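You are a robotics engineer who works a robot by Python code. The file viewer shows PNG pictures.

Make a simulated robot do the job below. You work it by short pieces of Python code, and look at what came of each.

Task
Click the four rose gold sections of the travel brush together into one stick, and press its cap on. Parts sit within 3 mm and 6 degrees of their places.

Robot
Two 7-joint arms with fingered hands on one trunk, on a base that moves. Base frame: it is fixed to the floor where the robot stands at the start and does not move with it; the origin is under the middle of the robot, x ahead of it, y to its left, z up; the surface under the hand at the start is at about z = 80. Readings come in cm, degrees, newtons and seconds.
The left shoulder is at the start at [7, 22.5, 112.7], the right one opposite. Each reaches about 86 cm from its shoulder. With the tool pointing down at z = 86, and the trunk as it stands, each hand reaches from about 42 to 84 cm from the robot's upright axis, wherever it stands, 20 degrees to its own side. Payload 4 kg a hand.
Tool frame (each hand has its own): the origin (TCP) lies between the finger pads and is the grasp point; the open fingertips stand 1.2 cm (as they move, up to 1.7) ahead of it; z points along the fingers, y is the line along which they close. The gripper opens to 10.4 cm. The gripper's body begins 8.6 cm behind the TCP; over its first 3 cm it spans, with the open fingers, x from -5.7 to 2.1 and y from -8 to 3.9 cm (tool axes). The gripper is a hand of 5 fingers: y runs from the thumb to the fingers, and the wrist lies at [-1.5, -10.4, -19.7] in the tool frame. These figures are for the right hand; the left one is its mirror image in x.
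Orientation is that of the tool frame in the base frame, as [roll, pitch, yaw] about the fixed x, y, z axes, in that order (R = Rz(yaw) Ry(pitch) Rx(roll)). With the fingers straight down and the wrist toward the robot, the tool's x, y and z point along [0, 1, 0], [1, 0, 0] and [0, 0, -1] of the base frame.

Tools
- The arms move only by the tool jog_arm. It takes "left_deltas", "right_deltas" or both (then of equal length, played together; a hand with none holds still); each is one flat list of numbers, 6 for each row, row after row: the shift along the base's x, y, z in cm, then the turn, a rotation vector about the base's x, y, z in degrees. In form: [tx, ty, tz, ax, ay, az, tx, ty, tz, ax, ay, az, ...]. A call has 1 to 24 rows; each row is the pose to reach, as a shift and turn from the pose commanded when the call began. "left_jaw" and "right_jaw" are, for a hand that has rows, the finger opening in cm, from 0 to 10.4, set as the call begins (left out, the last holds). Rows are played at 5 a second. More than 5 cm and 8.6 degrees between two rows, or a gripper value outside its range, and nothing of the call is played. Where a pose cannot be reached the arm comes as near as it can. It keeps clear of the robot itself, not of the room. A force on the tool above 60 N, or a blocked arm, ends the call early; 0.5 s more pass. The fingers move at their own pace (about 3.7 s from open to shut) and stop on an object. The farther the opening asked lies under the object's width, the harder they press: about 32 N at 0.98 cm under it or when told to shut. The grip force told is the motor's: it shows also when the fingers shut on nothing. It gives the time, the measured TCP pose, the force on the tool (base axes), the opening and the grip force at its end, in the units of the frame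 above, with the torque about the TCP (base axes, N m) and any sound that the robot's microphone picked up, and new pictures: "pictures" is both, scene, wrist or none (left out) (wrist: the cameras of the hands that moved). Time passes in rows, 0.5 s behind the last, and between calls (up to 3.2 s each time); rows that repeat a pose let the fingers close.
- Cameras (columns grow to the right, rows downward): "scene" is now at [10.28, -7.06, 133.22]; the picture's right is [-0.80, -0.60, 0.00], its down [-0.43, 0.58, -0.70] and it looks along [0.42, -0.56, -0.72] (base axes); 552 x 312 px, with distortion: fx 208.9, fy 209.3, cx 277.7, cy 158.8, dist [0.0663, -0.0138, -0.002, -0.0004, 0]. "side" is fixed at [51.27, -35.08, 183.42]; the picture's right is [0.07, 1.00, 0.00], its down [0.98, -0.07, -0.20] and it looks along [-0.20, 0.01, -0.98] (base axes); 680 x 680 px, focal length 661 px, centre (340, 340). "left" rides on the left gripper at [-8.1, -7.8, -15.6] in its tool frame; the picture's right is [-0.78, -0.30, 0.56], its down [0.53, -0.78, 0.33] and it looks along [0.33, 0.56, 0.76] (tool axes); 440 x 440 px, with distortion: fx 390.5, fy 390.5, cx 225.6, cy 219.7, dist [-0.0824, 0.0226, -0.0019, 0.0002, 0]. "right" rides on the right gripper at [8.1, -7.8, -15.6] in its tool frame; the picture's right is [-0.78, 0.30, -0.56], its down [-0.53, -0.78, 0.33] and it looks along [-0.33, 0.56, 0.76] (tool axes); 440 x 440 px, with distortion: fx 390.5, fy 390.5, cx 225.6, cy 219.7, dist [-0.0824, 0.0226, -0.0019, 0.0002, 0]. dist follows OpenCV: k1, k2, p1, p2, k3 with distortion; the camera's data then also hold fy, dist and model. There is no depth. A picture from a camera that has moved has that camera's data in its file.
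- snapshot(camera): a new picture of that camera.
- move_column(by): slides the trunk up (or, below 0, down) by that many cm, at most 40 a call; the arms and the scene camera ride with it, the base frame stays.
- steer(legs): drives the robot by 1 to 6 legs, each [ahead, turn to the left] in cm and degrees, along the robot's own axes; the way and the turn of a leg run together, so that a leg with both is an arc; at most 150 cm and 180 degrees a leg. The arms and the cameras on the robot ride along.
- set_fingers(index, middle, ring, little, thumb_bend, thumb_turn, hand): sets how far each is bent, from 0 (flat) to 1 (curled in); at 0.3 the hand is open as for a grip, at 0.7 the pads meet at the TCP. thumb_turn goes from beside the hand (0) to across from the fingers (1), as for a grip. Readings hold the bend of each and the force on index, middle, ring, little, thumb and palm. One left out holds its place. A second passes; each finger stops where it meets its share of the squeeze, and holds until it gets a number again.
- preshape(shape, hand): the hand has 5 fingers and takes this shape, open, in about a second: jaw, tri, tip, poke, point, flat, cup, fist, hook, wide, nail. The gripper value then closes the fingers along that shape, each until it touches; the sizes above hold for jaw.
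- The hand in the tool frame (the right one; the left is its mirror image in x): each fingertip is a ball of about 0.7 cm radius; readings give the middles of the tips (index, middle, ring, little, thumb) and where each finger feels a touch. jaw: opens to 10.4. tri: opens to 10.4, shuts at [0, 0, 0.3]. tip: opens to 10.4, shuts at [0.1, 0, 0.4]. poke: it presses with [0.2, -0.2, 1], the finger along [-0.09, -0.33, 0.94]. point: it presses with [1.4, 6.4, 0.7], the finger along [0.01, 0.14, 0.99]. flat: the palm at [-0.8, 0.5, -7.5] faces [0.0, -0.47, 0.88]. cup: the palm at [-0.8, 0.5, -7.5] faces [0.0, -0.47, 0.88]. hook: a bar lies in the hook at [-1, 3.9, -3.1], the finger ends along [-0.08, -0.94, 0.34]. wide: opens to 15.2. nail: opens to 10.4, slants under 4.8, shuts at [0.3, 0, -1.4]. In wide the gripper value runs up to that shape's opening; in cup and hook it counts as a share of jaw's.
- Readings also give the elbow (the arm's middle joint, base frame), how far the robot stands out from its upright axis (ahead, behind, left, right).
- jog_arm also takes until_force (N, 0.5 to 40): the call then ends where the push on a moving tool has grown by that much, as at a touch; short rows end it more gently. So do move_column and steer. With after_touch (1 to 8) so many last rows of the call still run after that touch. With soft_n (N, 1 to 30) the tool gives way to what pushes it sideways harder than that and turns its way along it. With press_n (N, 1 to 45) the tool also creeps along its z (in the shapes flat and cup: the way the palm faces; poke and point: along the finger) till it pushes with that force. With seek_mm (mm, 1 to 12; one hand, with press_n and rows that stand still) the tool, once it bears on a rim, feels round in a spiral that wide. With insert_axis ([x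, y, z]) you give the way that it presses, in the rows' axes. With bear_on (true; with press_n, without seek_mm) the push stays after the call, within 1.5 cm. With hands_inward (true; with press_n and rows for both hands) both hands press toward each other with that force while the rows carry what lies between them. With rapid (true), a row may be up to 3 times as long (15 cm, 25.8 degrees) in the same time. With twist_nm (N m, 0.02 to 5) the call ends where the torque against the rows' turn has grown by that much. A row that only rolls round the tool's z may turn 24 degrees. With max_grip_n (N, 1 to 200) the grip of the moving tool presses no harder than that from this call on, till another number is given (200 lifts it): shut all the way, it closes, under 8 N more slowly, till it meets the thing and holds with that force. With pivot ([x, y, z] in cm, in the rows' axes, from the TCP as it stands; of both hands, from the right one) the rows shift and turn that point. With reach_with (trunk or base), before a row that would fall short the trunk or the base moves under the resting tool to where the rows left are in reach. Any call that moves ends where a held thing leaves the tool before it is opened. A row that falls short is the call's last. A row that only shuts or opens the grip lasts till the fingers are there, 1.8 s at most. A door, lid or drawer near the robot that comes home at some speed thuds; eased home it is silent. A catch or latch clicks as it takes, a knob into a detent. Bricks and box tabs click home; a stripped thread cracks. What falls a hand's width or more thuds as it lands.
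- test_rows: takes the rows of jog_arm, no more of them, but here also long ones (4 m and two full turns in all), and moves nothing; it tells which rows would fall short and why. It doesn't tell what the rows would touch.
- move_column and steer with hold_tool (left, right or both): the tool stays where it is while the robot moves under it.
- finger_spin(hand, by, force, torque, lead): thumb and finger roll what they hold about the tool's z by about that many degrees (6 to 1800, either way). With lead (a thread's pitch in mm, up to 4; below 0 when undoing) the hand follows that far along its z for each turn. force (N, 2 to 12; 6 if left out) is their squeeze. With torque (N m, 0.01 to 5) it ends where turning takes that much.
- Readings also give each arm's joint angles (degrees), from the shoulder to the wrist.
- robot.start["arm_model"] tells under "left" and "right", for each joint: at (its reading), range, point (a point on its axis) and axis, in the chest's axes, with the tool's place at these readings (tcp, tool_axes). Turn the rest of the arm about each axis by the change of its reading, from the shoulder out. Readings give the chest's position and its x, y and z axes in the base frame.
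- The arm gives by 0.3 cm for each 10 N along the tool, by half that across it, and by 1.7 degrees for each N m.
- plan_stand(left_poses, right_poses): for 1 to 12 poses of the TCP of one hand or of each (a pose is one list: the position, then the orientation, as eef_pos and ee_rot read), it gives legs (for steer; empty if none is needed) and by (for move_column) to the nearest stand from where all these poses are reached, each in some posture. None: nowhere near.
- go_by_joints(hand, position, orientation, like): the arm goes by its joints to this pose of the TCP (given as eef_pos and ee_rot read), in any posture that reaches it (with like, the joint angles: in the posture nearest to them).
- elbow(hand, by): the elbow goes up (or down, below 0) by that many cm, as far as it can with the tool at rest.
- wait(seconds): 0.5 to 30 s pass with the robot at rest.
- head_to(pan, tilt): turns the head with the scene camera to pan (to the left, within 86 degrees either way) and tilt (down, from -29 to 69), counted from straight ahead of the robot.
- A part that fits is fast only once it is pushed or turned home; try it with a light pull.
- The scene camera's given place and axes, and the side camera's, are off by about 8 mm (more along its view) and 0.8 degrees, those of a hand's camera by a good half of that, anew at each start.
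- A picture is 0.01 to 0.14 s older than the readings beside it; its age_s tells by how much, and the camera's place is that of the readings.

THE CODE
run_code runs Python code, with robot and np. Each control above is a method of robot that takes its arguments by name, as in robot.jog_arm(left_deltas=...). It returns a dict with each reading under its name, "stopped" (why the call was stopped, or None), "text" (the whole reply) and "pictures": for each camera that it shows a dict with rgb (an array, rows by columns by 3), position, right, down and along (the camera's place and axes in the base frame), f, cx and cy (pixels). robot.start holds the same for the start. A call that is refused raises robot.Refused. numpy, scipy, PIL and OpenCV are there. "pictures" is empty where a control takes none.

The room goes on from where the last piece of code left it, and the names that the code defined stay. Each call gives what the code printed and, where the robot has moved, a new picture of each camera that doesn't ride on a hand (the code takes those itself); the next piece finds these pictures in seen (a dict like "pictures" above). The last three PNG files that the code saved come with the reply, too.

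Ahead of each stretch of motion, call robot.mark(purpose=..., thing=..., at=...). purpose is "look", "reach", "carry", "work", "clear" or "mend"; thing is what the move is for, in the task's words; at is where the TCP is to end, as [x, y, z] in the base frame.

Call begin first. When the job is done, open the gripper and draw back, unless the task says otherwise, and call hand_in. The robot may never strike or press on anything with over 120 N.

Request:
begin()

```text
The code runs in /workdir/runs/start0.
time: 0.0
left_eef_pos: [50.61, -5.48, 109.94]
left_ee_rot: [180.0, 0.1, 90.1]
left_ft_force: [0.0, 0.1, -0.2]
left_wrist_torque: [-0.03, 0.01, 0.04]
left_gripper_width: 10.38
left_finger_force: 0.1
left_shape: jaw
left_bend: [0.3, 0.3, 0.3, 0.3, 0.3, 0.97]
left_finger forces: [0.1, 0.1, 0.0, 0.0, 0.0, 0.0]
left_fingertips: [[-0.61, 5.84, 0.32], [1.17, 5.96, 0.4], [2.74, 6.01, -0.01], [4.36, 5.65, -1.85], [0.05, -5.94, 0.18]]
left_joint angles: [115.4, 10.9, -88.0, 96.3, -101.3, 91.0, -94.8]
left_elbow: [36.75, 26.9, 126.8]
right_eef_pos: [38.97, -43.87, 102.56]
right_ee_rot: [-180.0, 0.0, 90.1]
right_ft_force: [-0.1, 0.5, 0.2]
right_wrist_torque: [0.02, -0.01, -0.02]
right_gripper_width: 10.37
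right_finger_force: 0.1
right_shape: jaw
right_bend: [0.3, 0.3, 0.3, 0.3, 0.3, 0.97]
right_finger forces: [0.0, 0.0, 0.0, 0.0, 0.0, 0.1]
right_fingertips: [[0.58, 5.79, 0.3], [-1.13, 5.83, 0.41], [-2.77, 5.94, 0.0], [-4.34, 5.68, -1.87], [-0.01, -5.95, 0.19]]
right_joint angles: [33.1, 125.2, -35.0, 125.8, 104.3, -40.4, 18.9]
right_elbow: [-1.72, -50.05, 128.71]
trunk travel left (down, up): [-62.2, 31.8]
robot x, y, heading: [-0.02, 0.26, 0.3]
stands out: [58.2, 27.0, 32.0, 57.4]
chest position: [0.12, 0.02, 112.69]
chest axes: [[1.0, 0.0, -0.0001], [0.0, 1.0, 0.0002], [0.0001, -0.0002, 1.0]]
head pan, tilt: [-53.2, 45.9]
at 0 s; pictures: scene, side
```

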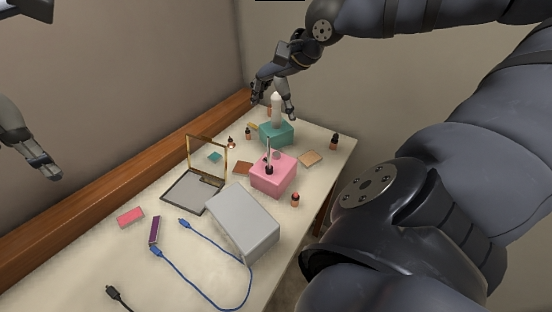

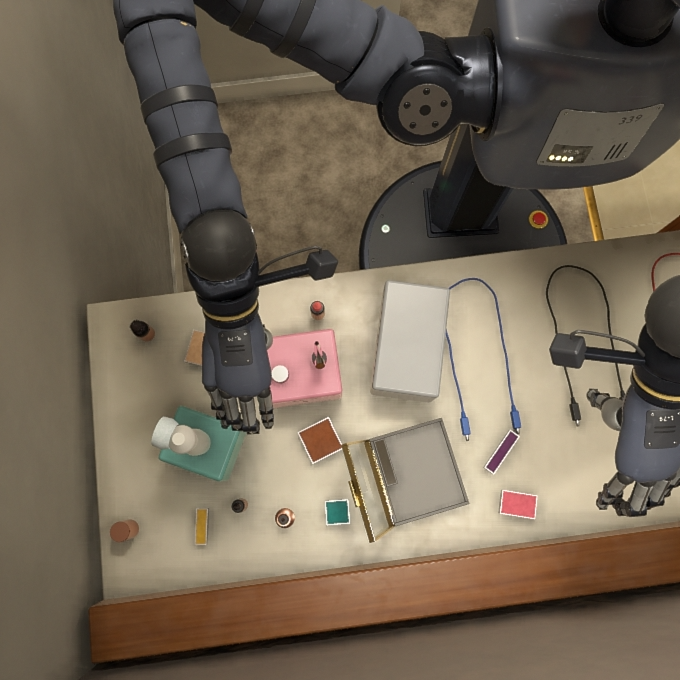

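```python
import cv2, json
from PIL import Image
print(robot.start.keys())
print(robot.start['arm_model'])
P={}
for c in ['scene','side','left','right']:
    r=robot.snapshot(camera=c)
    P[c]=r['pictures'][c]
    print(c,{k:v for k,v in P[c].items() if k!='rgb'})
def save(img,name,s=1,box=None):
    if box is not None:
        x0,y0,x1,y1=box; img=img[y0:y1,x0:x1]
    im=Image.fromarray(np.ascontiguousarray(img))
    im=im.resize((int(im.width*s),int(im.height*s)),Image.BICUBIC)
    im.save(name)
save(P['scene']['rgb'],'a.png',5,(150,60,380,260))
save(P['right']['rgb'],'b.png',2)
save(P['left']['rgb'],'c.png',2)
```

```text
dict_keys(['stopped', 'text', 'time', 'left_eef_pos', 'left_ee_rot', 'left_ft_force', 'left_wrist_torque', 'left_gripper_width', 'left_finger_force', 'left_shape', 'left_bend', 'left_finger forces', 'left_fingertips', 'left_joint angles', 'left_elbow', 'right_eef_pos', 'right_ee_rot', 'right_ft_force', 'right_wrist_torque', 'right_gripper_width', 'right_finger_force', 'right_shape', 'right_bend', 'right_finger forces', 'right_fingertips', 'right_joint angles', 'right_elbow', 'trunk travel left (down, up)', 'robot x, y, heading', 'stands out', 'chest position', 'chest axes', 'head pan, tilt', 'pictures', 'arm_model'])
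{'left': {'at': [115.42, 10.87, -88.03, 96.33, -101.32, 91.0, -94.82], 'range': [[-66.0, 170.0], [-23.0, 147.0], [-147.0, 147.0], [2.0, 144.0], [-164.0, 164.0], [-115.0, 115.0], [-172.0, 172.0]], 'point': [[6.98, 15.52, 0.0], [6.98, 22.52, 0.0], [15.76, 24.39, 4.18], [36.56, 26.78, 14.14], [38.92, 17.06, 15.65], [40.12, -3.94, 17.02], [43.43, -3.94, 12.63]], 'axis': [[0.0, -1.0, 0.0002], [-0.4294, 0.0002, 0.9031], [-0.8869, -0.1886, -0.4217], [0.435, -0.0339, -0.8998], [-0.0567, 0.9963, -0.065], [0.7957, 0.0844, 0.5997], [-0.6019, 0.0003, 0.7986]], 'slides': [False, False, False, False, False, False, False], 'tcp': [50.56, -5.45, -2.7], 'tool_axes': [[-0.0001, 1.0, -0.0005], [1.0, 0.0001, 0.0001], [0.0001, -0.0005, -1.0]]}, 'right': {'at': [33.08, 125.19, -35.02, 125.81, 104.26, -40.42, 18.89], 'range': [[-66.0, 170.0], [-23.0, 147.0], [-147.0, 147.0], [2.0, 144.0], [-164.0, 164.0], [-115.0, 115.0], [-172.0, 172.0]], 'point': [[6.98, -15.48, 0.01], [6.98, -22.48, 0.01], [3.87, -30.57, 4.79], [-1.51, -50.11, 16.06], [8.48, -49.74, 14.54], [28.47, -45.31, 9.51], [31.78, -45.31, 5.11]], 'axis': [[0.0, -1.0, 0.0002], [-0.8378, -0.0001, -0.5459], [-0.3146, -0.8172, 0.483], [0.1155, 0.4721, 0.874], [0.9481, 0.2099, -0.2387], [0.2585, -0.9461, 0.195], [0.602, -0.0001, -0.7985]], 'slides': [False, False, False, False, False, False, False], 'tcp': [38.92, -43.81, -10.22], 'tool_axes': [[0.0, 1.0, -0.0001], [1.0, 0.0, 0.0002], [0.0002, -0.0001, -1.0]]}}
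scene {'position': array([ 10.28,  -7.06, 133.22]), 'right': array([-0.8009, -0.5988,  0.    ]), 'down': array([-0.4303,  0.5755, -0.6955]), 'along': array([ 0.4165, -0.557 , -0.7186]), 'f': 208.9, 'cx': 277.7, 'cy': 158.8, 'fy': 209.3, 'dist': array([ 0.0663, -0.0138, -0.002 , -0.0004,  0.    ]), 'model': 'radial', 'age_s': 0.02}
side {'position': array([ 51.27, -35.08, 183.42]), 'right': array([0.0695, 0.9976, 0.    ]), 'down': array([ 0.9778, -0.0681, -0.1984]), 'along': array([-0.1979,  0.0138, -0.9801]), 'f': 661.4, 'cx': 340.0, 'cy': 340.0, 'age_s': 0.021}
left {'position': array([ 42.75, -13.66, 125.67]), 'right': array([-0.296 , -0.7761, -0.5567]), 'down': array([-0.7779,  0.5342, -0.331 ]), 'along': array([ 0.5542,  0.3351, -0.762 ]), 'f': 390.5, 'cx': 225.6, 'cy': 219.7, 'fy': 390.5, 'dist': array([-0.0824,  0.0226, -0.0019,  0.0002,  0.    ]), 'model': 'radial', 'age_s': 0.046}
right {'position': array([ 31.21, -35.75, 118.1 ]), 'right': array([ 0.2957, -0.7763,  0.5567]), 'down': array([-0.7763, -0.5349, -0.3334]), 'along': array([ 0.5566, -0.3336, -0.7609]), 'f': 390.5, 'cx': 225.6, 'cy': 219.7, 'fy': 390.5, 'dist': array([-0.0824,  0.0226, -0.0019,  0.0002,  0.    ]), 'model': 'radial', 'age_s': 0.042}
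at 0 s; pictures: a.png, b.png, c.png
```

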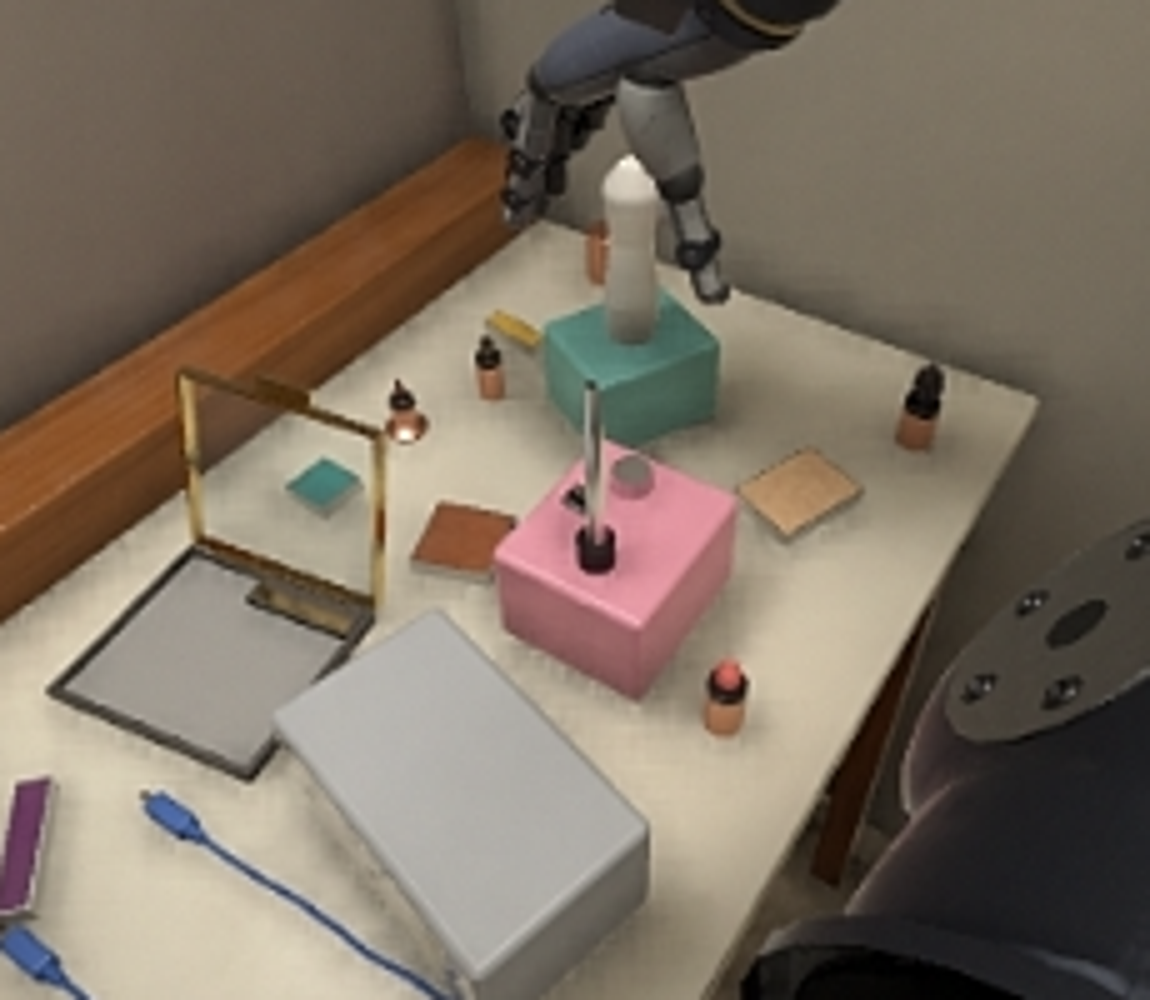

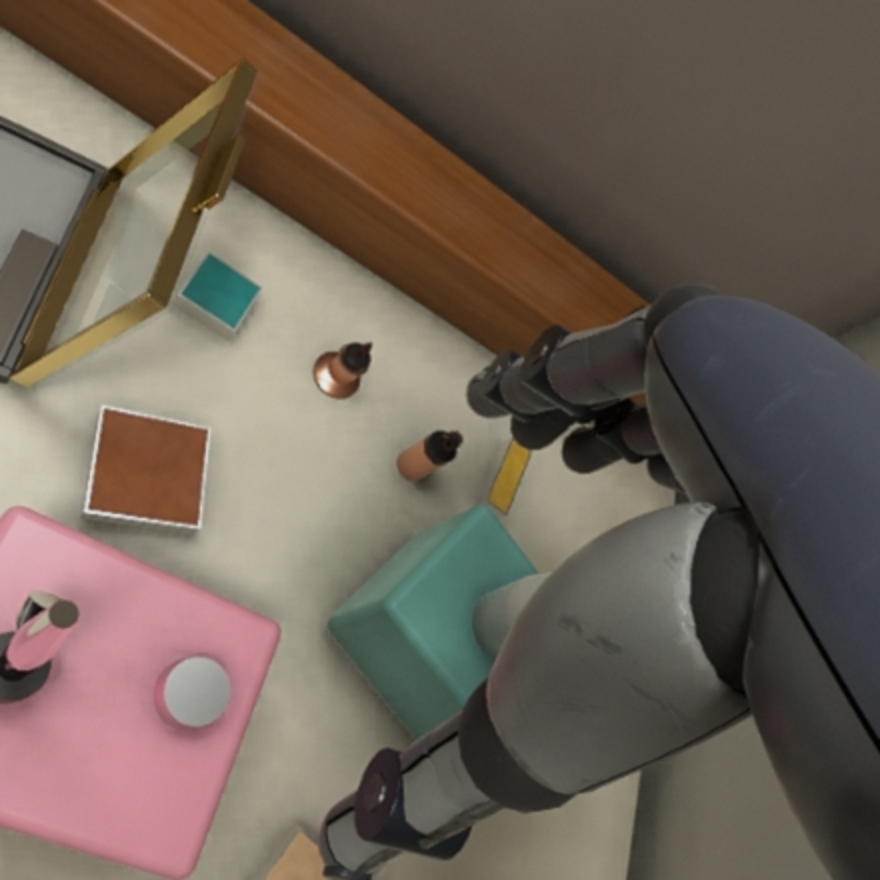

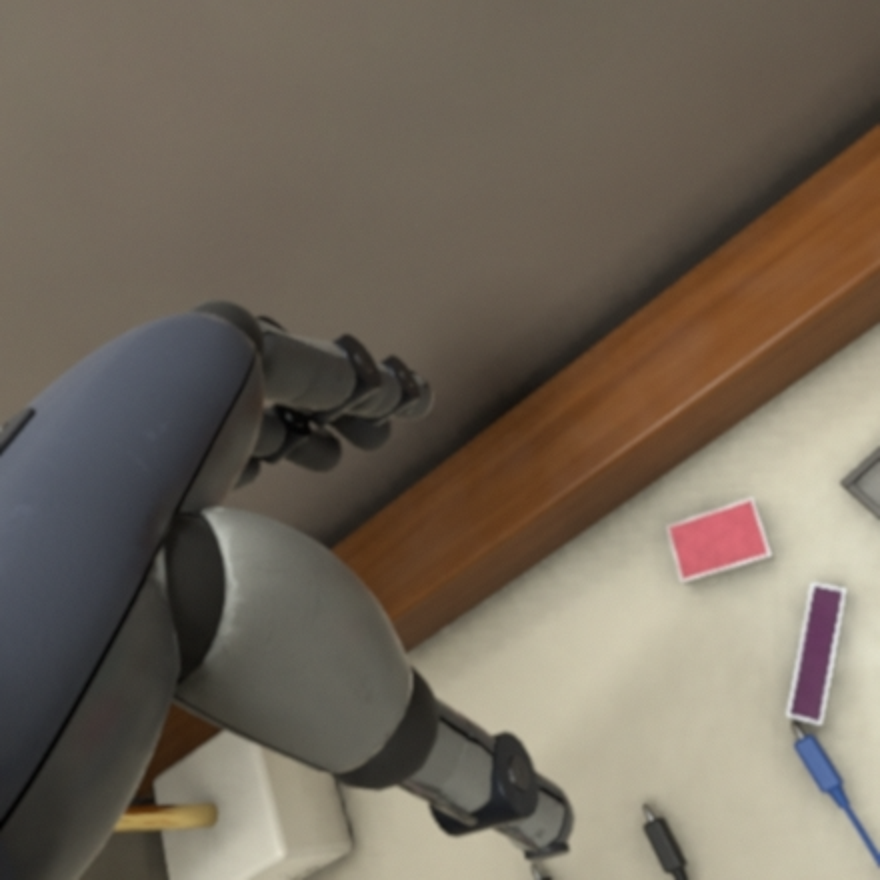

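```python
def avg(cam,n=8):
    ims=[]
    for i in range(n):
        p=robot.snapshot(camera=cam)['pictures'][cam]
        ims.append(p['rgb'].astype(float))
    p=dict(p); p['rgb']=np.clip(np.mean(ims,0)+.5,0,255).astype(np.uint8)
    p['sd']=np.std(ims,0).mean()
    return p
for c in ['scene','side','right']:
    P[c]=avg(c); print(P[c]['sd'])
P0=dict(P)
def crops(items,name,half=20,s=10,cols=3,grid=True):
    tiles=[]
    for p,(u,v) in items:
        u=int(round(u));v=int(round(v))
        img=np.pad(p['rgb'],((half,half),(half,half),(0,0)))[v:v+2*half,u:u+2*half]
        t=cv2.resize(img,None,fx=s,fy=s,interpolation=cv2.INTER_CUBIC)
        if grid:
            for k in range(u-half,u+half):
                if k%10==0:
                    x=int((k-(u-half)+.5)*s); cv2.line(t,(x,0),(x,10),(255,255,0),1); cv2.putText(t,str(k),(x-14,24),0,0.4,(255,255,0),1)
            for k in range(v-half,v+half):
                if k%10==0:
                    y=int((k-(v-half)+.5)*s); cv2.line(t,(0,y),(10,y),(255,255,0),1); cv2.putText(t,str(k),(12,y+4),0,0.4,(255,255,0),1)
        tiles.append(t)
    while len(tiles)%cols: tiles.append(np.zeros_like(tiles[0]))
    im=np.vstack([np.hstack(tiles[i:i+cols]) for i in range(0,len(tiles),cols)])
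    Image.fromarray(im).save(name)
S=P['side'];C=P['scene'];R_=P['right']
crops([(S,(285,518)),(S,(239,506)),(S,(317,309)),(S,(142,330)),(S,(124,531))],'a.png')
crops([(C,(231,143)),(C,(248,134)),(C,(295,199)),(C,(334,142)),(C,(270,110))],'b.png',half=15,s=13)
crops([(R_,(171,185)),(R_,(214,228))],'c.png',half=30,s=9,cols=2)
```

```text
0.6897584203034833
0.6907002116340556
4.224155804468894
at 0 s; pictures: a.png, b.png, c.png
```

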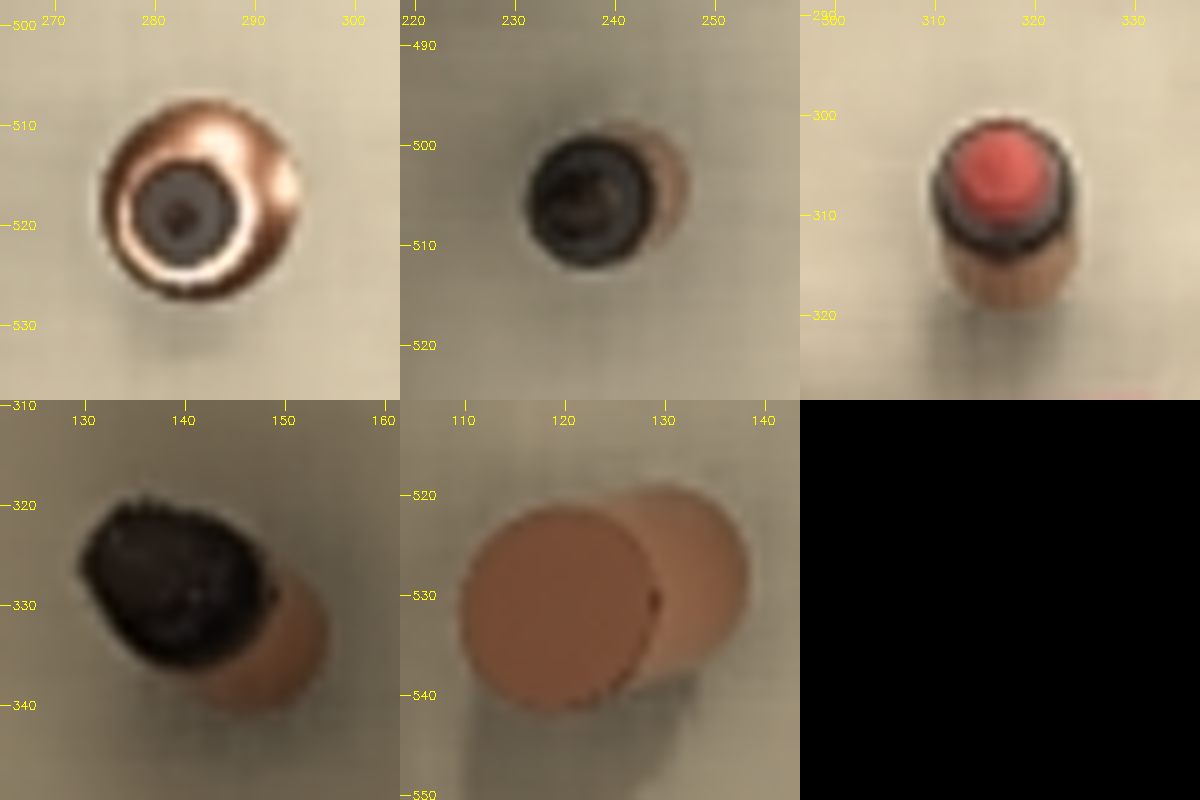

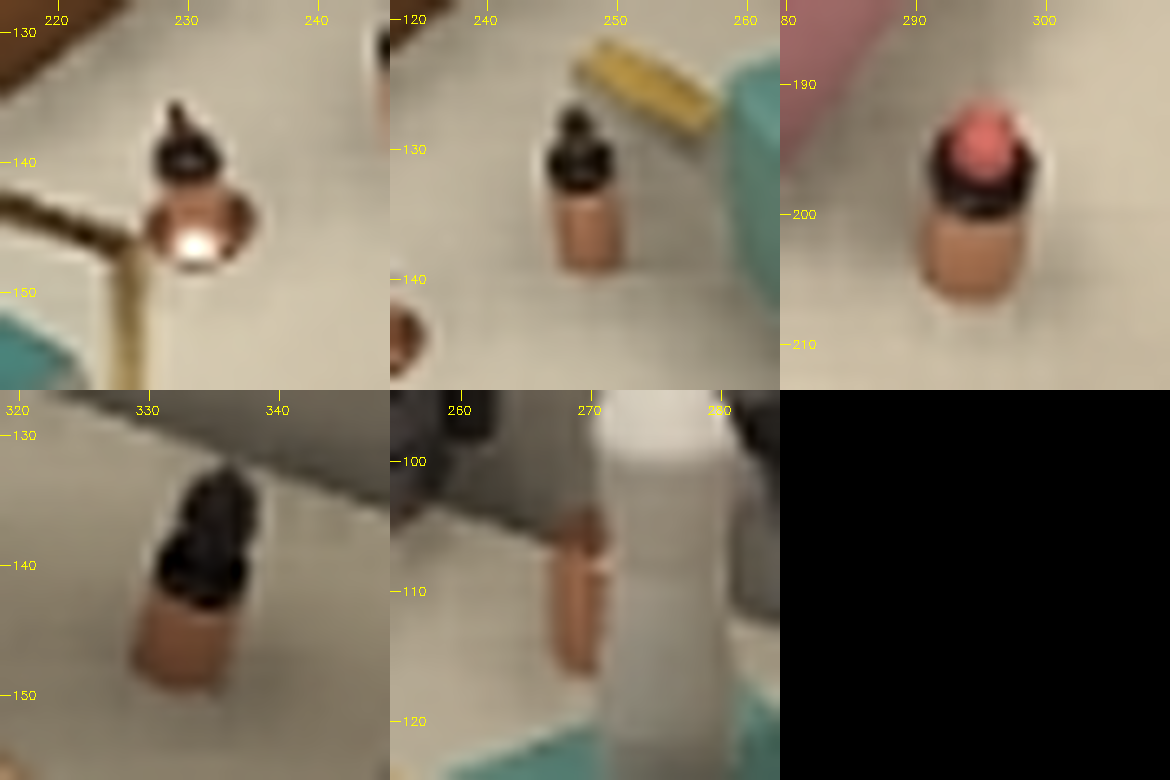

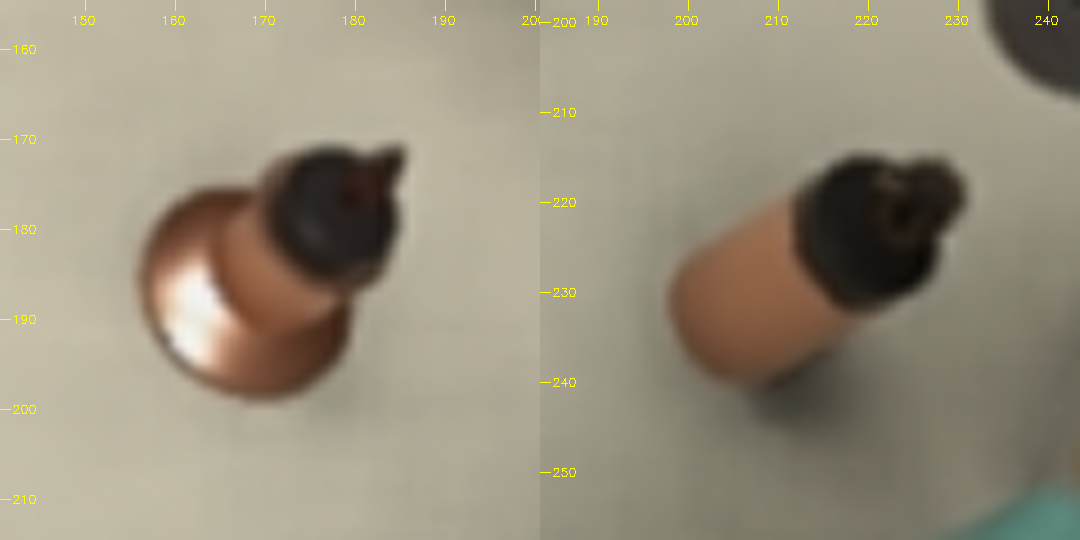

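```python
from scipy.spatial.transform import Rotation as Rot
from scipy.optimize import least_squares
def K(p): return np.array([[p['f'],0,p['cx']],[0,p.get('fy',p['f']),p['cy']],[0,0,1.]])
def D(p): return np.array(p.get('dist',np.zeros(5)),float)
def RM(p): return np.array([p['right'],p['down'],p['along']],float)
def ray(p,uv):
    x=cv2.undistortPoints(np.array([[uv]],float),K(p),D(p))[0,0]
    d=RM(p).T@np.array([x[0],x[1],1.]); return np.array(p['position'],float),d/np.linalg.norm(d)
def onz(p,uv,z):
    o,d=ray(p,uv); return o+d*(z-o[2])/d[2]
def proj(p,X):
    X=np.atleast_2d(np.array(X,float)); Xc=(X-p['position'])@RM(p).T
    x=Xc[:,0]/Xc[:,2];y=Xc[:,1]/Xc[:,2];k1,k2,p1,p2,k3=D(p);r2=x*x+y*y
    g=1+k1*r2+k2*r2*r2+k3*r2**3
    xd=x*g+2*p1*x*y+p2*(r2+2*x*x); yd=y*g+p1*(r2+2*y*y)+2*p2*x*y
    return np.stack([p['f']*xd+p['cx'],p.get('fy',p['f'])*yd+p['cy']],1)
def tri(obs):
    A=np.zeros((3,3));b=np.zeros(3)
    rs=[ray(p,uv) for p,uv in obs]
    for o,d in rs:
        M=np.eye(3)-np.outer(d,d);A+=M;b+=M@o
    X=np.linalg.solve(A,b)
    return X.round(2),[round(float(np.linalg.norm(np.cross(X-o,d))),2) for o,d in rs]
np.set_printoptions(precision=3,suppress=True)
print('base tip',tri([(S,(282.3,519.3)),(C,(229,135.7)),(R_,(185,171))]))
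print('base foot',tri([(S,(284.6,517.5)),(C,(231,144.8)),(R_,(168,187.2))]))
print('eye tip',tri([(S,(235.5,506)),(C,(246.7,127.5)),(R_,(227.5,218.5))]))
print('sponge',tri([(S,(316.6,305.8)),(C,(295.2,194))]))
print('powder',tri([(S,(134.5,325)),(C,(336,134))]))
print('cap top',tri([(S,(119.3,531.3)),(C,(270,105.5))]))
for n,uv in dict(base=(284.6,517.5),eye=(241,504),sponge=(317.5,313),powder=(146.5,333.3),cap=(129,528.5)).items(): print(n,onz(S,uv,80))
print(onz(R_,(168,187.2),80),onz(R_,(206,232),80))
print('white',tri([(S,(179,438)),(C,(275.6,92))]))
print('rod',tri([(S,(317.5,343)),(C,(268,136.5)),(R_,(31,307))]))
print('lid corner',tri([(S,(373,541)),(C,(186,134.5)),(R_,(124,31))]),tri([(S,(343,445)),(C,(226,146.5)),(R_,(78,150))]))
save(S['rgb'],'a.png',3,(60,260,420,620))
```

```text
base tip (array([ 57.46, -43.25,  85.78]), [0.64, 1.0, 0.38])
base foot (array([ 57.48, -43.3 ,  81.49]), [0.63, 1.02, 0.41])
eye tip (array([ 55.08, -49.74,  86.43]), [0.61, 0.91, 0.37])
sponge (array([ 26.06, -36.69,  85.11]), [0.3, 0.3])
powder (array([ 27.7 , -63.89,  87.6 ]), [0.19, 0.19])
cap top (array([ 57.5 , -66.11,  86.7 ]), [0.72, 0.72])
base [ 57.144 -43.891  80.   ]
eye [ 54.701 -50.394  80.   ]
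sponge [ 25.715 -36.927  80.   ]
powder [ 27.147 -64.408  80.   ]
cap [ 57.116 -67.39   80.   ]
[ 58.198 -43.893  80.   ] [ 55.865 -50.596  80.   ]
white (array([ 45.87, -54.22, 101.42]), [0.39, 0.39])
rod (array([ 34.88, -36.63, 101.1 ]), [0.17, 0.32, 0.23])
lid corner (array([ 60.71, -30.77,  92.84]), [0.76, 1.09, 0.36]) (array([ 47.76, -33.96,  92.72]), [0.53, 0.77, 0.31])
at 0 s; pictures: a.png
```

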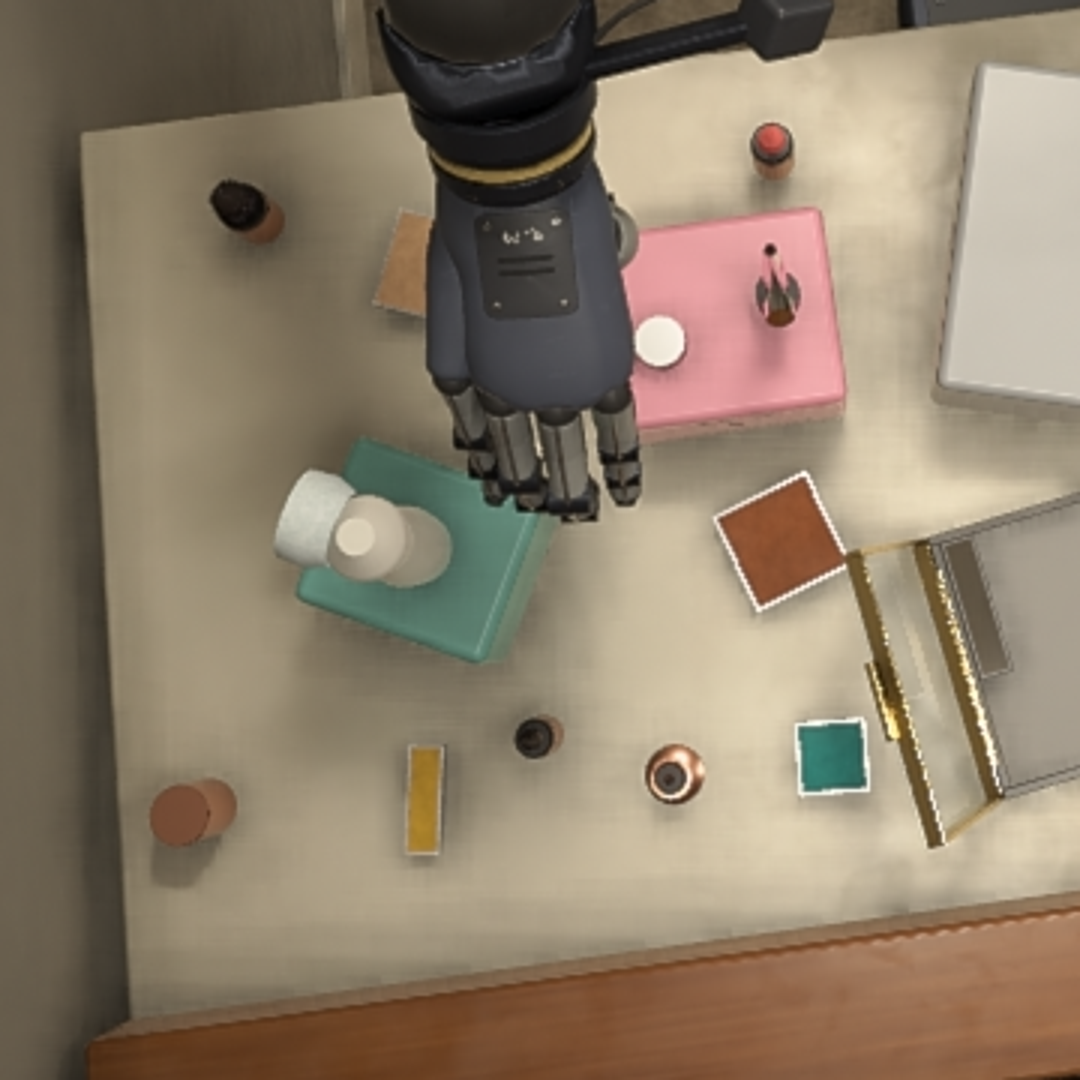

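```python
print('wall floor',onz(S,(176,200),0),onz(S,(183,288),0))
print('table corners',onz(S,(87,304),80),onz(S,(103,601),80),onz(C,(357.5,139.5),80))
print('rail',tri([(S,(91,607)),(C,(254,93))]),onz(S,(92,663),85),onz(S,(600,592),85))
crops([(S,(338,512)),(S,(321,440)),(S,(202,526)),(S,(518,504)),(S,(335,395)),(S,(228,460))],'a.png',half=28,s=7)
crops([(C,(214,157)),(C,(243,168)),(C,(253,126)),(C,(131,216)),(C,(272,172)),(C,(276,132))],'b.png',half=28,s=7)
crops([(R_,(110,146)),(R_,(74,233)),(R_,(255,238)),(R_,(20,262)),(R_,(140,315)),(R_,(212,285))],'c.png',half=40,s=5)
```

```text
wall floor [-31.261 -77.928   0.   ] [ -4.122 -76.471   0.   ]
table corners [ 21.64  -73.928  80.   ] [ 67.203 -71.287  80.   ] [ 22.676 -74.951  80.   ]
rail (array([ 67.57, -68.98,  87.84]), [1.48, 1.48]) [ 74.441 -71.042  85.   ] [70.099  0.348 85.   ]
at 0 s; pictures: a.png, b.png, c.png
```

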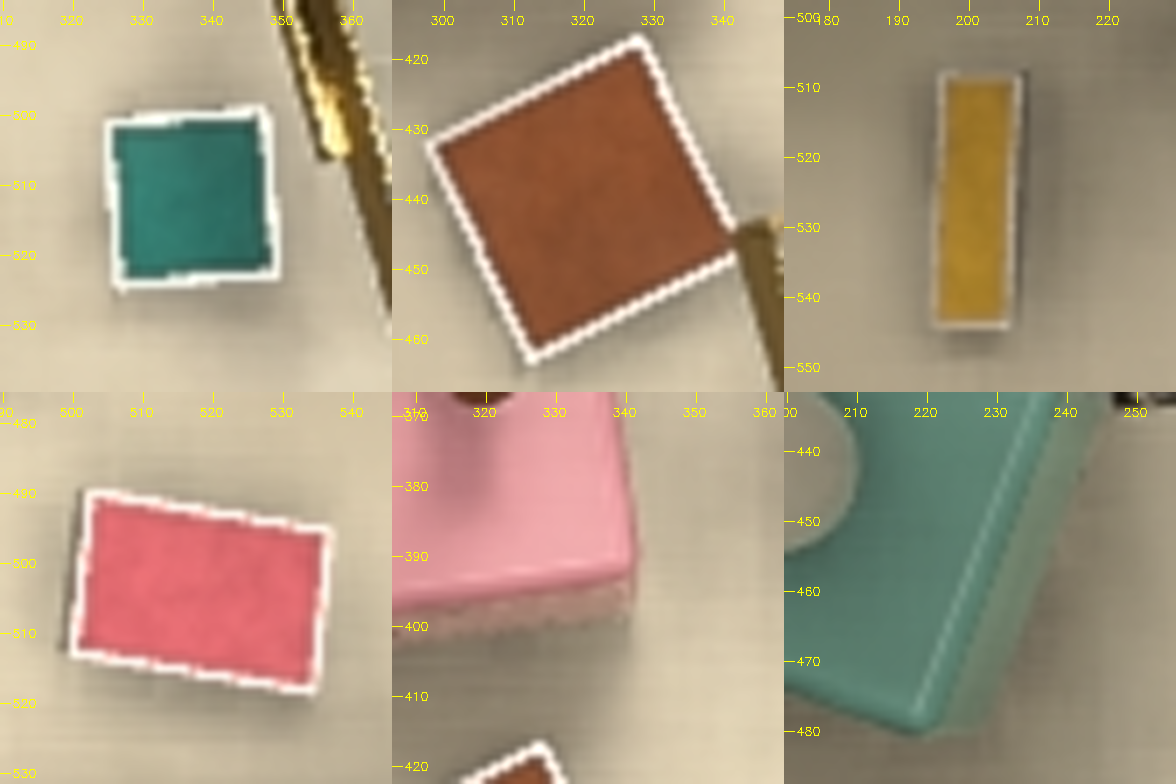

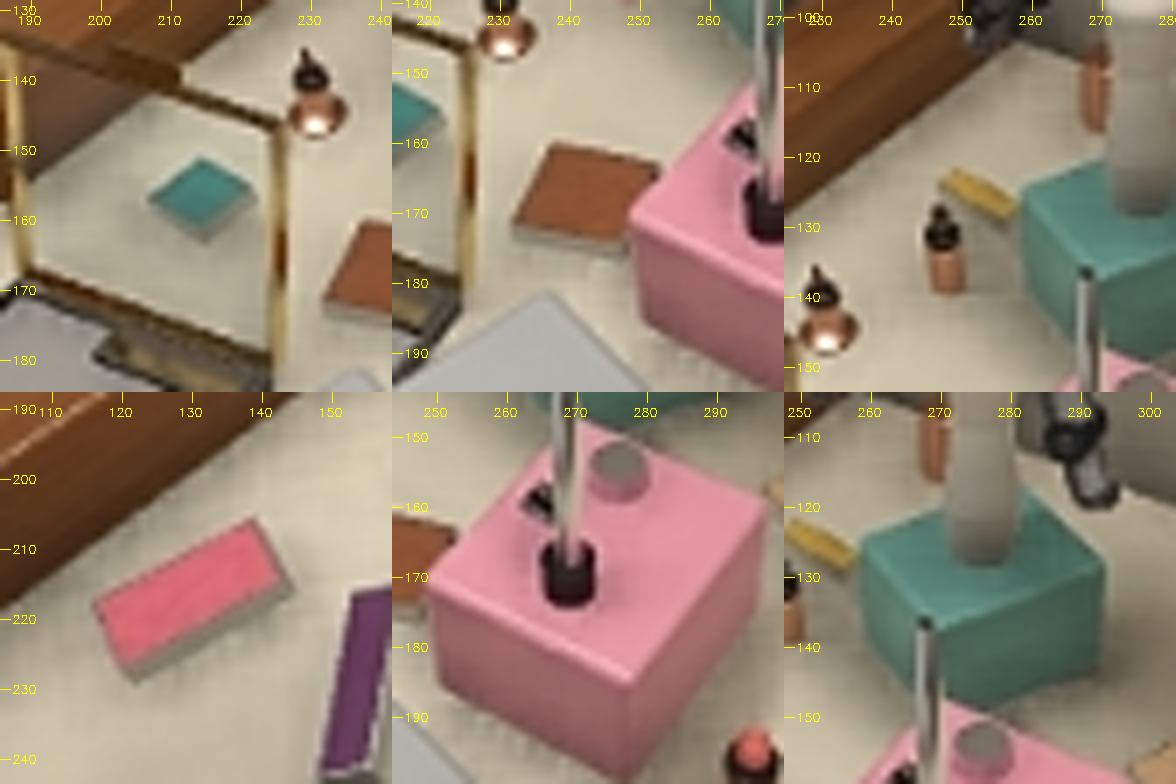

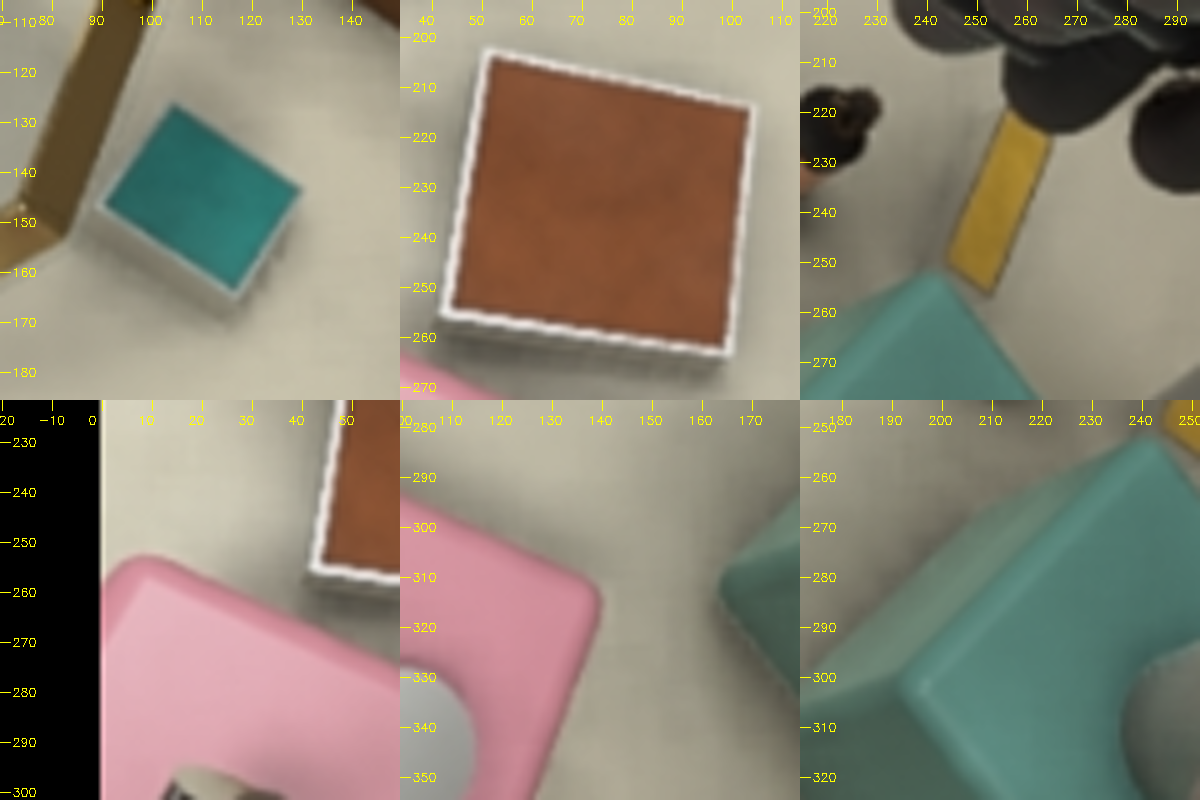

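```python
L_=P['left']
cams=dict(S=S,C=C,R=R_,L=L_)
pts={
't1':dict(S=(325.2,501),R=(116.5,164.7),C=(221.8,155.5)),
't2':dict(S=(347.3,499.2),R=(89.3,146.3),C=(214.3,161.2)),
't3':dict(S=(349,522.8),R=(104,125.5),C=(206.6,156.8)),
't4':dict(S=(326.5,524.7),R=(130.7,143.5),C=(214.2,151)),
'b1':dict(S=(328,417),R=(42.7,255.3)),
'b2':dict(S=(298.2,432.3),R=(99.6,263.2)),
'b3':dict(S=(312.5,463),R=(104.3,213.6),C=(237.8,159.8)),
'b4':dict(S=(342.5,447.5),R=(51.2,202.5),C=(231.6,171.5)),
'y1':dict(S=(196.3,508.3),R=(253,257.3)),
'y2':dict(S=(207.2,508.7),R=(243.5,250.5),C=(256.3,129.3)),
'p1':dict(S=(501.8,489.6),C=(143,213.5),L=(384.7,277.7)),
'p2':dict(S=(536.8,495.3),C=(120.3,227.3),L=(340.7,290.2)),
'p3':dict(S=(534.7,518.3),C=(115.8,218),L=(333.7,262.7)),
'p4':dict(S=(499.8,513),C=(138.8,205.3),L=(375.7,249.3)),
'knob':dict(S=(279.7,373.5),C=(276,154),R=(98,345.5)),
'rod':dict(S=(316.5,343),C=(268,136.5),R=(31.3,306.5)),
'Btip':dict(S=(282.3,519.3),C=(229,135.7),R=(185,171)),
'Bfoot':dict(S=(284.6,517.5),C=(231,144.8),R=(168,187.2)),
'Etip':dict(S=(235.5,506),C=(246.7,127.5),R=(227.5,218.5)),
'Sp':dict(S=(316.6,305.8),C=(295.2,194)),
'Pw':dict(S=(134.5,325),C=(336,134)),
'Cap':dict(S=(119.3,531.3),C=(270,105.5)),
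'White':dict(S=(178,438.5),C=(275.6,92)),
'Corner':dict(S=(87,304),C=(357.5,139.5)),
'Pink1':dict(S=(340,392),C=(249,170),R=(9,256)),
'Pink2':dict(S=(333,330),C=(277.5,184.5)),
'Teal1':dict(S=(219.5,479),C=(258.7,125.5),R=(241.5,254)),
}
names=list(pts); cn=list(cams)
def adj(p,v):
    q=dict(p); Rr=Rot.from_rotvec(np.radians(v[3:])).as_matrix()
    q['position']=np.array(p['position'])+v[:3]
    for k in ['right','down','along']: q[k]=Rr@p[k]
    return q
X0=np.array([tri([(cams[c],uv) for c,uv in pts[n].items()])[0] for n in names])
sig=dict(S=(.5,.5),C=(.5,.5),R=(.28,.28),L=(.28,.28))
def res(v):
    cs={c:adj(cams[c],v[6*i:6*i+6]) for i,c in enumerate(cn)}
    X=v[24:].reshape(-1,3);r=[]
    for i,c in enumerate(cn): r+=list(v[6*i:6*i+3]/sig[c][0])+list(v[6*i+3:6*i+6]/sig[c][1])
    for j,n in enumerate(names):
        for c,uv in pts[n].items(): r+=list((proj(cs[c],X[j])[0]-uv)/(0.4 if n[0].islower() else 0.9))
    z=X[:14,2]; r+=list((z-z.mean())/0.03)
    return np.array(r)
so=least_squares(res,np.r_[np.zeros(24),X0.ravel()])
print(so.cost,len(so.fun)); print(so.x[:24].reshape(4,6))
for n,x in zip(names,so.x[24:].reshape(-1,3)): print(n,x)
OFF={c:so.x[6*i:6*i+6] for i,c in enumerate(cn)}
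Sa,Ca,Ra=[adj(cams[c],OFF[c]) for c in 'SCR']
st=robot.start
print(robot.test_rows(right_deltas=[-11.7,-20.3,-10,0,0,-80, -11.7,-20.3,-20,0,0,-80, -13,7,-10,0,0,-80, -13,7,-17,0,0,-80, 16,-6,-10,0,0,-70, 18,0,-10,0,0,-70, 18,-23,-18,0,0,-85])['text'])
```

```text
26.786297903544277 182
[[-0.126  0.373  0.985  0.168 -0.296  0.145]
 [ 0.817 -0.214 -1.508 -0.289  0.188 -0.831]
 [ 0.045  0.187 -0.063  0.41   0.063  0.105]
 [-0.261 -0.237  0.227 -0.134  0.126  0.12 ]]
t1 [ 55.514 -36.896  81.755]
t2 [ 55.504 -33.55   81.762]
t3 [ 58.922 -33.506  81.754]
t4 [ 58.982 -36.923  81.756]
b1 [ 42.966 -35.714  81.76 ]
b2 [ 44.995 -40.463  81.76 ]
b3 [ 49.766 -38.479  81.759]
b4 [ 47.781 -33.734  81.762]
y1 [ 55.304 -56.319  81.76 ]
y2 [ 55.41  -54.74   81.753]
p1 [ 55.674 -10.018  81.764]
p2 [56.824 -4.952 81.754]
p3 [60.17  -5.678 81.756]
p4 [ 59.038 -10.744  81.757]
knob [ 36.785 -42.209  89.11 ]
rod [ 34.811 -36.368 100.485]
Btip [ 57.557 -43.162  85.099]
Bfoot [ 57.584 -43.205  80.763]
Etip [ 55.239 -49.739  85.493]
Sp [ 26.007 -36.311  85.078]
Pw [ 27.559 -63.933  86.675]
Cap [ 57.636 -66.732  85.294]
White [ 45.86  -54.519 100.203]
Corner [ 22.045 -73.445  80.414]
Pink1 [ 39.841 -33.744  87.589]
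Pink2 [ 30.551 -34.103  87.958]
Teal1 [ 51.212 -51.746  87.266]
right hand would fall short: row 3, 4, 5 (row 3: joint 4 at its end (1 is at the shoulder); short by 13.0 cm and 0.0 degrees; another posture of the arm reaches the last pose; with reach_with the robot looks for a place from which the rows are in reach)
right fingertips at the last pose, as now bent (base frame): [[58.0, -72.6, 84.2], [56.4, -72.8, 84.1], [54.7, -73.0, 84.5], [53.1, -72.9, 86.4], [56.4, -61.0, 84.3]]
at 0 s; pictures: scene, side
```

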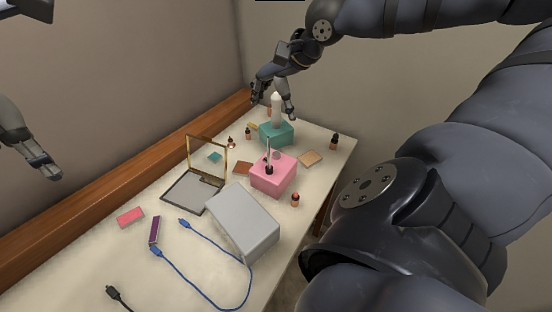

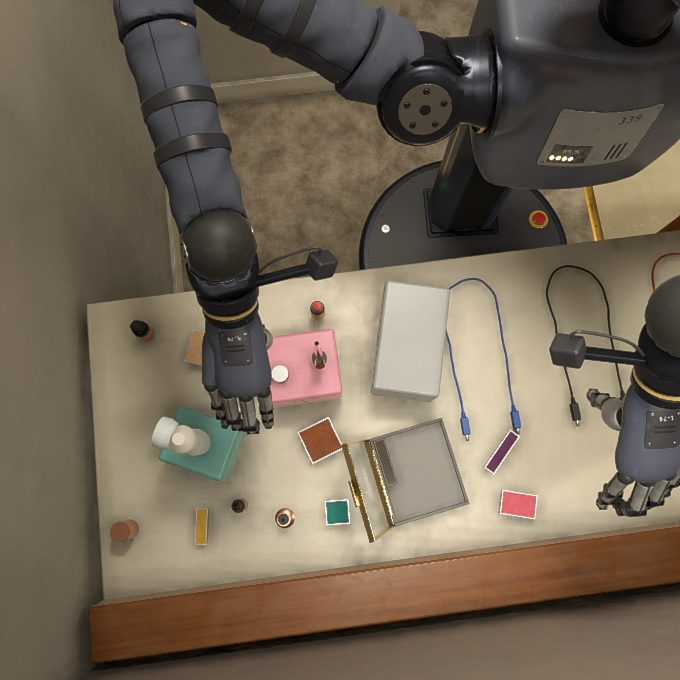

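```python
AM=robot.start['arm_model']['right']
def fk(q,chest):
    Rm=np.eye(3);t=np.zeros(3);ps=[]
    for i in range(7):
        p=np.array(AM['point'][i]);a=np.array(AM['axis'][i]);a=a/np.linalg.norm(a)
        ps.append(Rm@p+t+chest)
        Ri=Rot.from_rotvec(a*np.radians(q[i]-AM['at'][i])).as_matrix()
        t=t+Rm@(p-Ri@p);Rm=Rm@Ri
    return Rm@np.array(AM['tcp'])+t+chest,Rm@np.array(AM['tool_axes']).T,np.array(ps)
def Ryaw(y): return Rot.from_euler('xyz',[180,0,90+y],degrees=True)
lo,hi=np.array(AM['range']).T
def ik(pos,Rt,q0,chest):
    def f(q):
        p,Rm,_=fk(q,chest)
        return np.r_[(p-pos)*10,Rot.from_matrix(Rm@Rt.as_matrix().T).as_rotvec()*300,(q-q0)*0.02,(q-(lo+hi)/2)/(hi-lo)*1.0]
    s=least_squares(f,np.clip(q0,lo+.1,hi-.1),bounds=(lo,hi));return s.x,np.linalg.norm(s.fun[:6])
path=[((39,-43.9,102.6),0),((32,-53,101),-35),((27.5,-64,93),-75),((27.5,-64,82.5),-75),((27,-55,91.5),-75),((26,-44,91.5),-75),((26,-36.3,89),-75),((26,-36.3,85.3),-75),((26,-37,92),-75),((28,-41,97),-75),((35,-44.5,100),-75),((46,-46,100),-75),((55.2,-49.7,88),-75),((57.6,-43.2,90.5),-75),((57.6,-43.2,100),-75),((57.6,-66.7,84.5),-85)]
for dz in [18,24]:
    q=np.array(AM['at']);print(dz)
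    for p,y in path:
        ch=np.array([.12,.02,112.69+dz]);q,e=ik(np.array(p),Ryaw(y),q,ch);print(p,y,q.round(0),round(e,1),fk(q,ch)[2][3].round(0))
print(robot.plan_stand(right_poses=[list(p)+[180,0,90+y] for p,y in path[2:14]]))
```

```text
18
(39, -43.9, 102.6) 0 [ 34. 107. -62. 126.  55. -29.  47.] 0.0 [  3. -54. 138.]
(32, -53, 101) -35 [ 47. 115. -83. 128.  35. -39.  86.] 0.0 [ -2. -53. 139.]
(27.5, -64, 93) -75 [ 46. 105. -93. 110.  34. -50. 118.] 0.0 [  2. -55. 135.]
(27.5, -64, 82.5) -75 [ 38.  90. -99.  96.  22. -45. 135.] 0.0 [  8. -55. 129.]
(27, -55, 91.5) -75 [ 41. 101. -92. 123.  25. -64. 132.] 0.0 [  4. -55. 134.]
(26, -44, 91.5) -75 [ 39.  90. -92. 137.  21. -86. 144.] 0.0 [  8. -55. 129.]
(26, -36.3, 89) -75 [  35.   74.  -92.  138.   19. -101.  152.] 0.0 [ 14. -54. 122.]
(26, -36.3, 85.3) -75 [ 32.  70. -92. 132.  16. -98. 153.] 0.0 [ 14. -53. 120.]
(26, -37, 92) -75 [  35.   78.  -87.  142.   22. -102.  149.] 0.0 [ 12. -54. 124.]
(28, -41, 97) -75 [ 41.  89. -81. 144.  31. -96. 140.] 1.1 [  9. -55. 129.]
(35, -44.5, 100) -75 [ 48.  88. -72. 134.  41. -95. 126.] 0.0 [ 10. -55. 129.]
(46, -46, 100) -75 [ 54.  74. -69. 112.  42. -97. 114.] 0.0 [ 17. -54. 125.]
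(55.2, -49.7, 88) -75 [ 51.  56. -72.  77.  34. -78. 106.] 0.0 [ 23. -49. 118.]
(57.6, -43.2, 90.5) -75 [ 54.  49. -71.  79.  33. -88. 108.] 0.0 [ 26. -46. 118.]
(57.6, -43.2, 100) -75 [ 61.  53. -66.  88.  37. -99. 104.] 0.0 [ 26. -48. 121.]
(57.6, -66.7, 84.5) -85 [ 59.  35. -63.   7.  39. -50.  76.] 3.8 [ 32. -40. 117.]
24
(39, -43.9, 102.6) 0 [ 33. 101. -69. 122.  38. -26.  59.] 0.0 [  5. -55. 141.]
(32, -53, 101) -35 [ 42. 108. -88. 123.  19. -37. 100.] 0.0 [  2. -54. 143.]
(27.5, -64, 93) -75 [ 39.  97. -94. 103.  26. -47. 128.] 0.0 [  6. -55. 138.]
(27.5, -64, 82.5) -75 [ 31.  81. -96.  86.  17. -42. 141.] 0.0 [ 11. -55. 131.]
(27, -55, 91.5) -75 [ 33.  92. -91. 115.  19. -62. 140.] 0.0 [  7. -56. 136.]
(26, -44, 91.5) -75 [ 31.  83. -91. 128.  16. -83. 148.] 0.0 [ 10. -55. 131.]
(26, -36.3, 89) -75 [ 28.  68. -91. 128.  14. -96. 153.] 0.0 [ 14. -52. 124.]
(26, -36.3, 85.3) -75 [ 25.  64. -91. 121.  11. -93. 154.] 0.0 [ 14. -51. 122.]
(26, -37, 92) -75 [ 28.  72. -87. 133.  15. -98. 151.] 0.0 [ 13. -53. 126.]
(28, -41, 97) -75 [ 32.  83. -81. 136.  23. -93. 144.] 0.0 [ 11. -55. 132.]
(35, -44.5, 100) -75 [ 39.  83. -74. 128.  33. -90. 130.] 0.0 [ 11. -55. 133.]
(46, -46, 100) -75 [ 47.  70. -69. 108.  37. -91. 117.] 0.0 [ 17. -53. 128.]
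(55.2, -49.7, 88) -75 [ 46.  50. -72.  67.  31. -72. 107.] 0.0 [ 24. -46. 121.]
(57.6, -43.2, 90.5) -75 [ 49.  45. -71.  71.  30. -81. 110.] 0.0 [ 26. -44. 121.]
(57.6, -43.2, 100) -75 [ 55.  51. -67.  83.  33. -92. 106.] 0.0 [ 26. -47. 124.]
(57.6, -66.7, 84.5) -85 [ 53.  34. -62.   7.  37. -44.  81.] 28.0 [ 31. -39. 120.]
{'stopped': None, 'text': 'legs: []\nby: 20.0', 'legs': [], 'by': 20.0, 'pictures': {}}
at 0 s; pictures: scene, side
```

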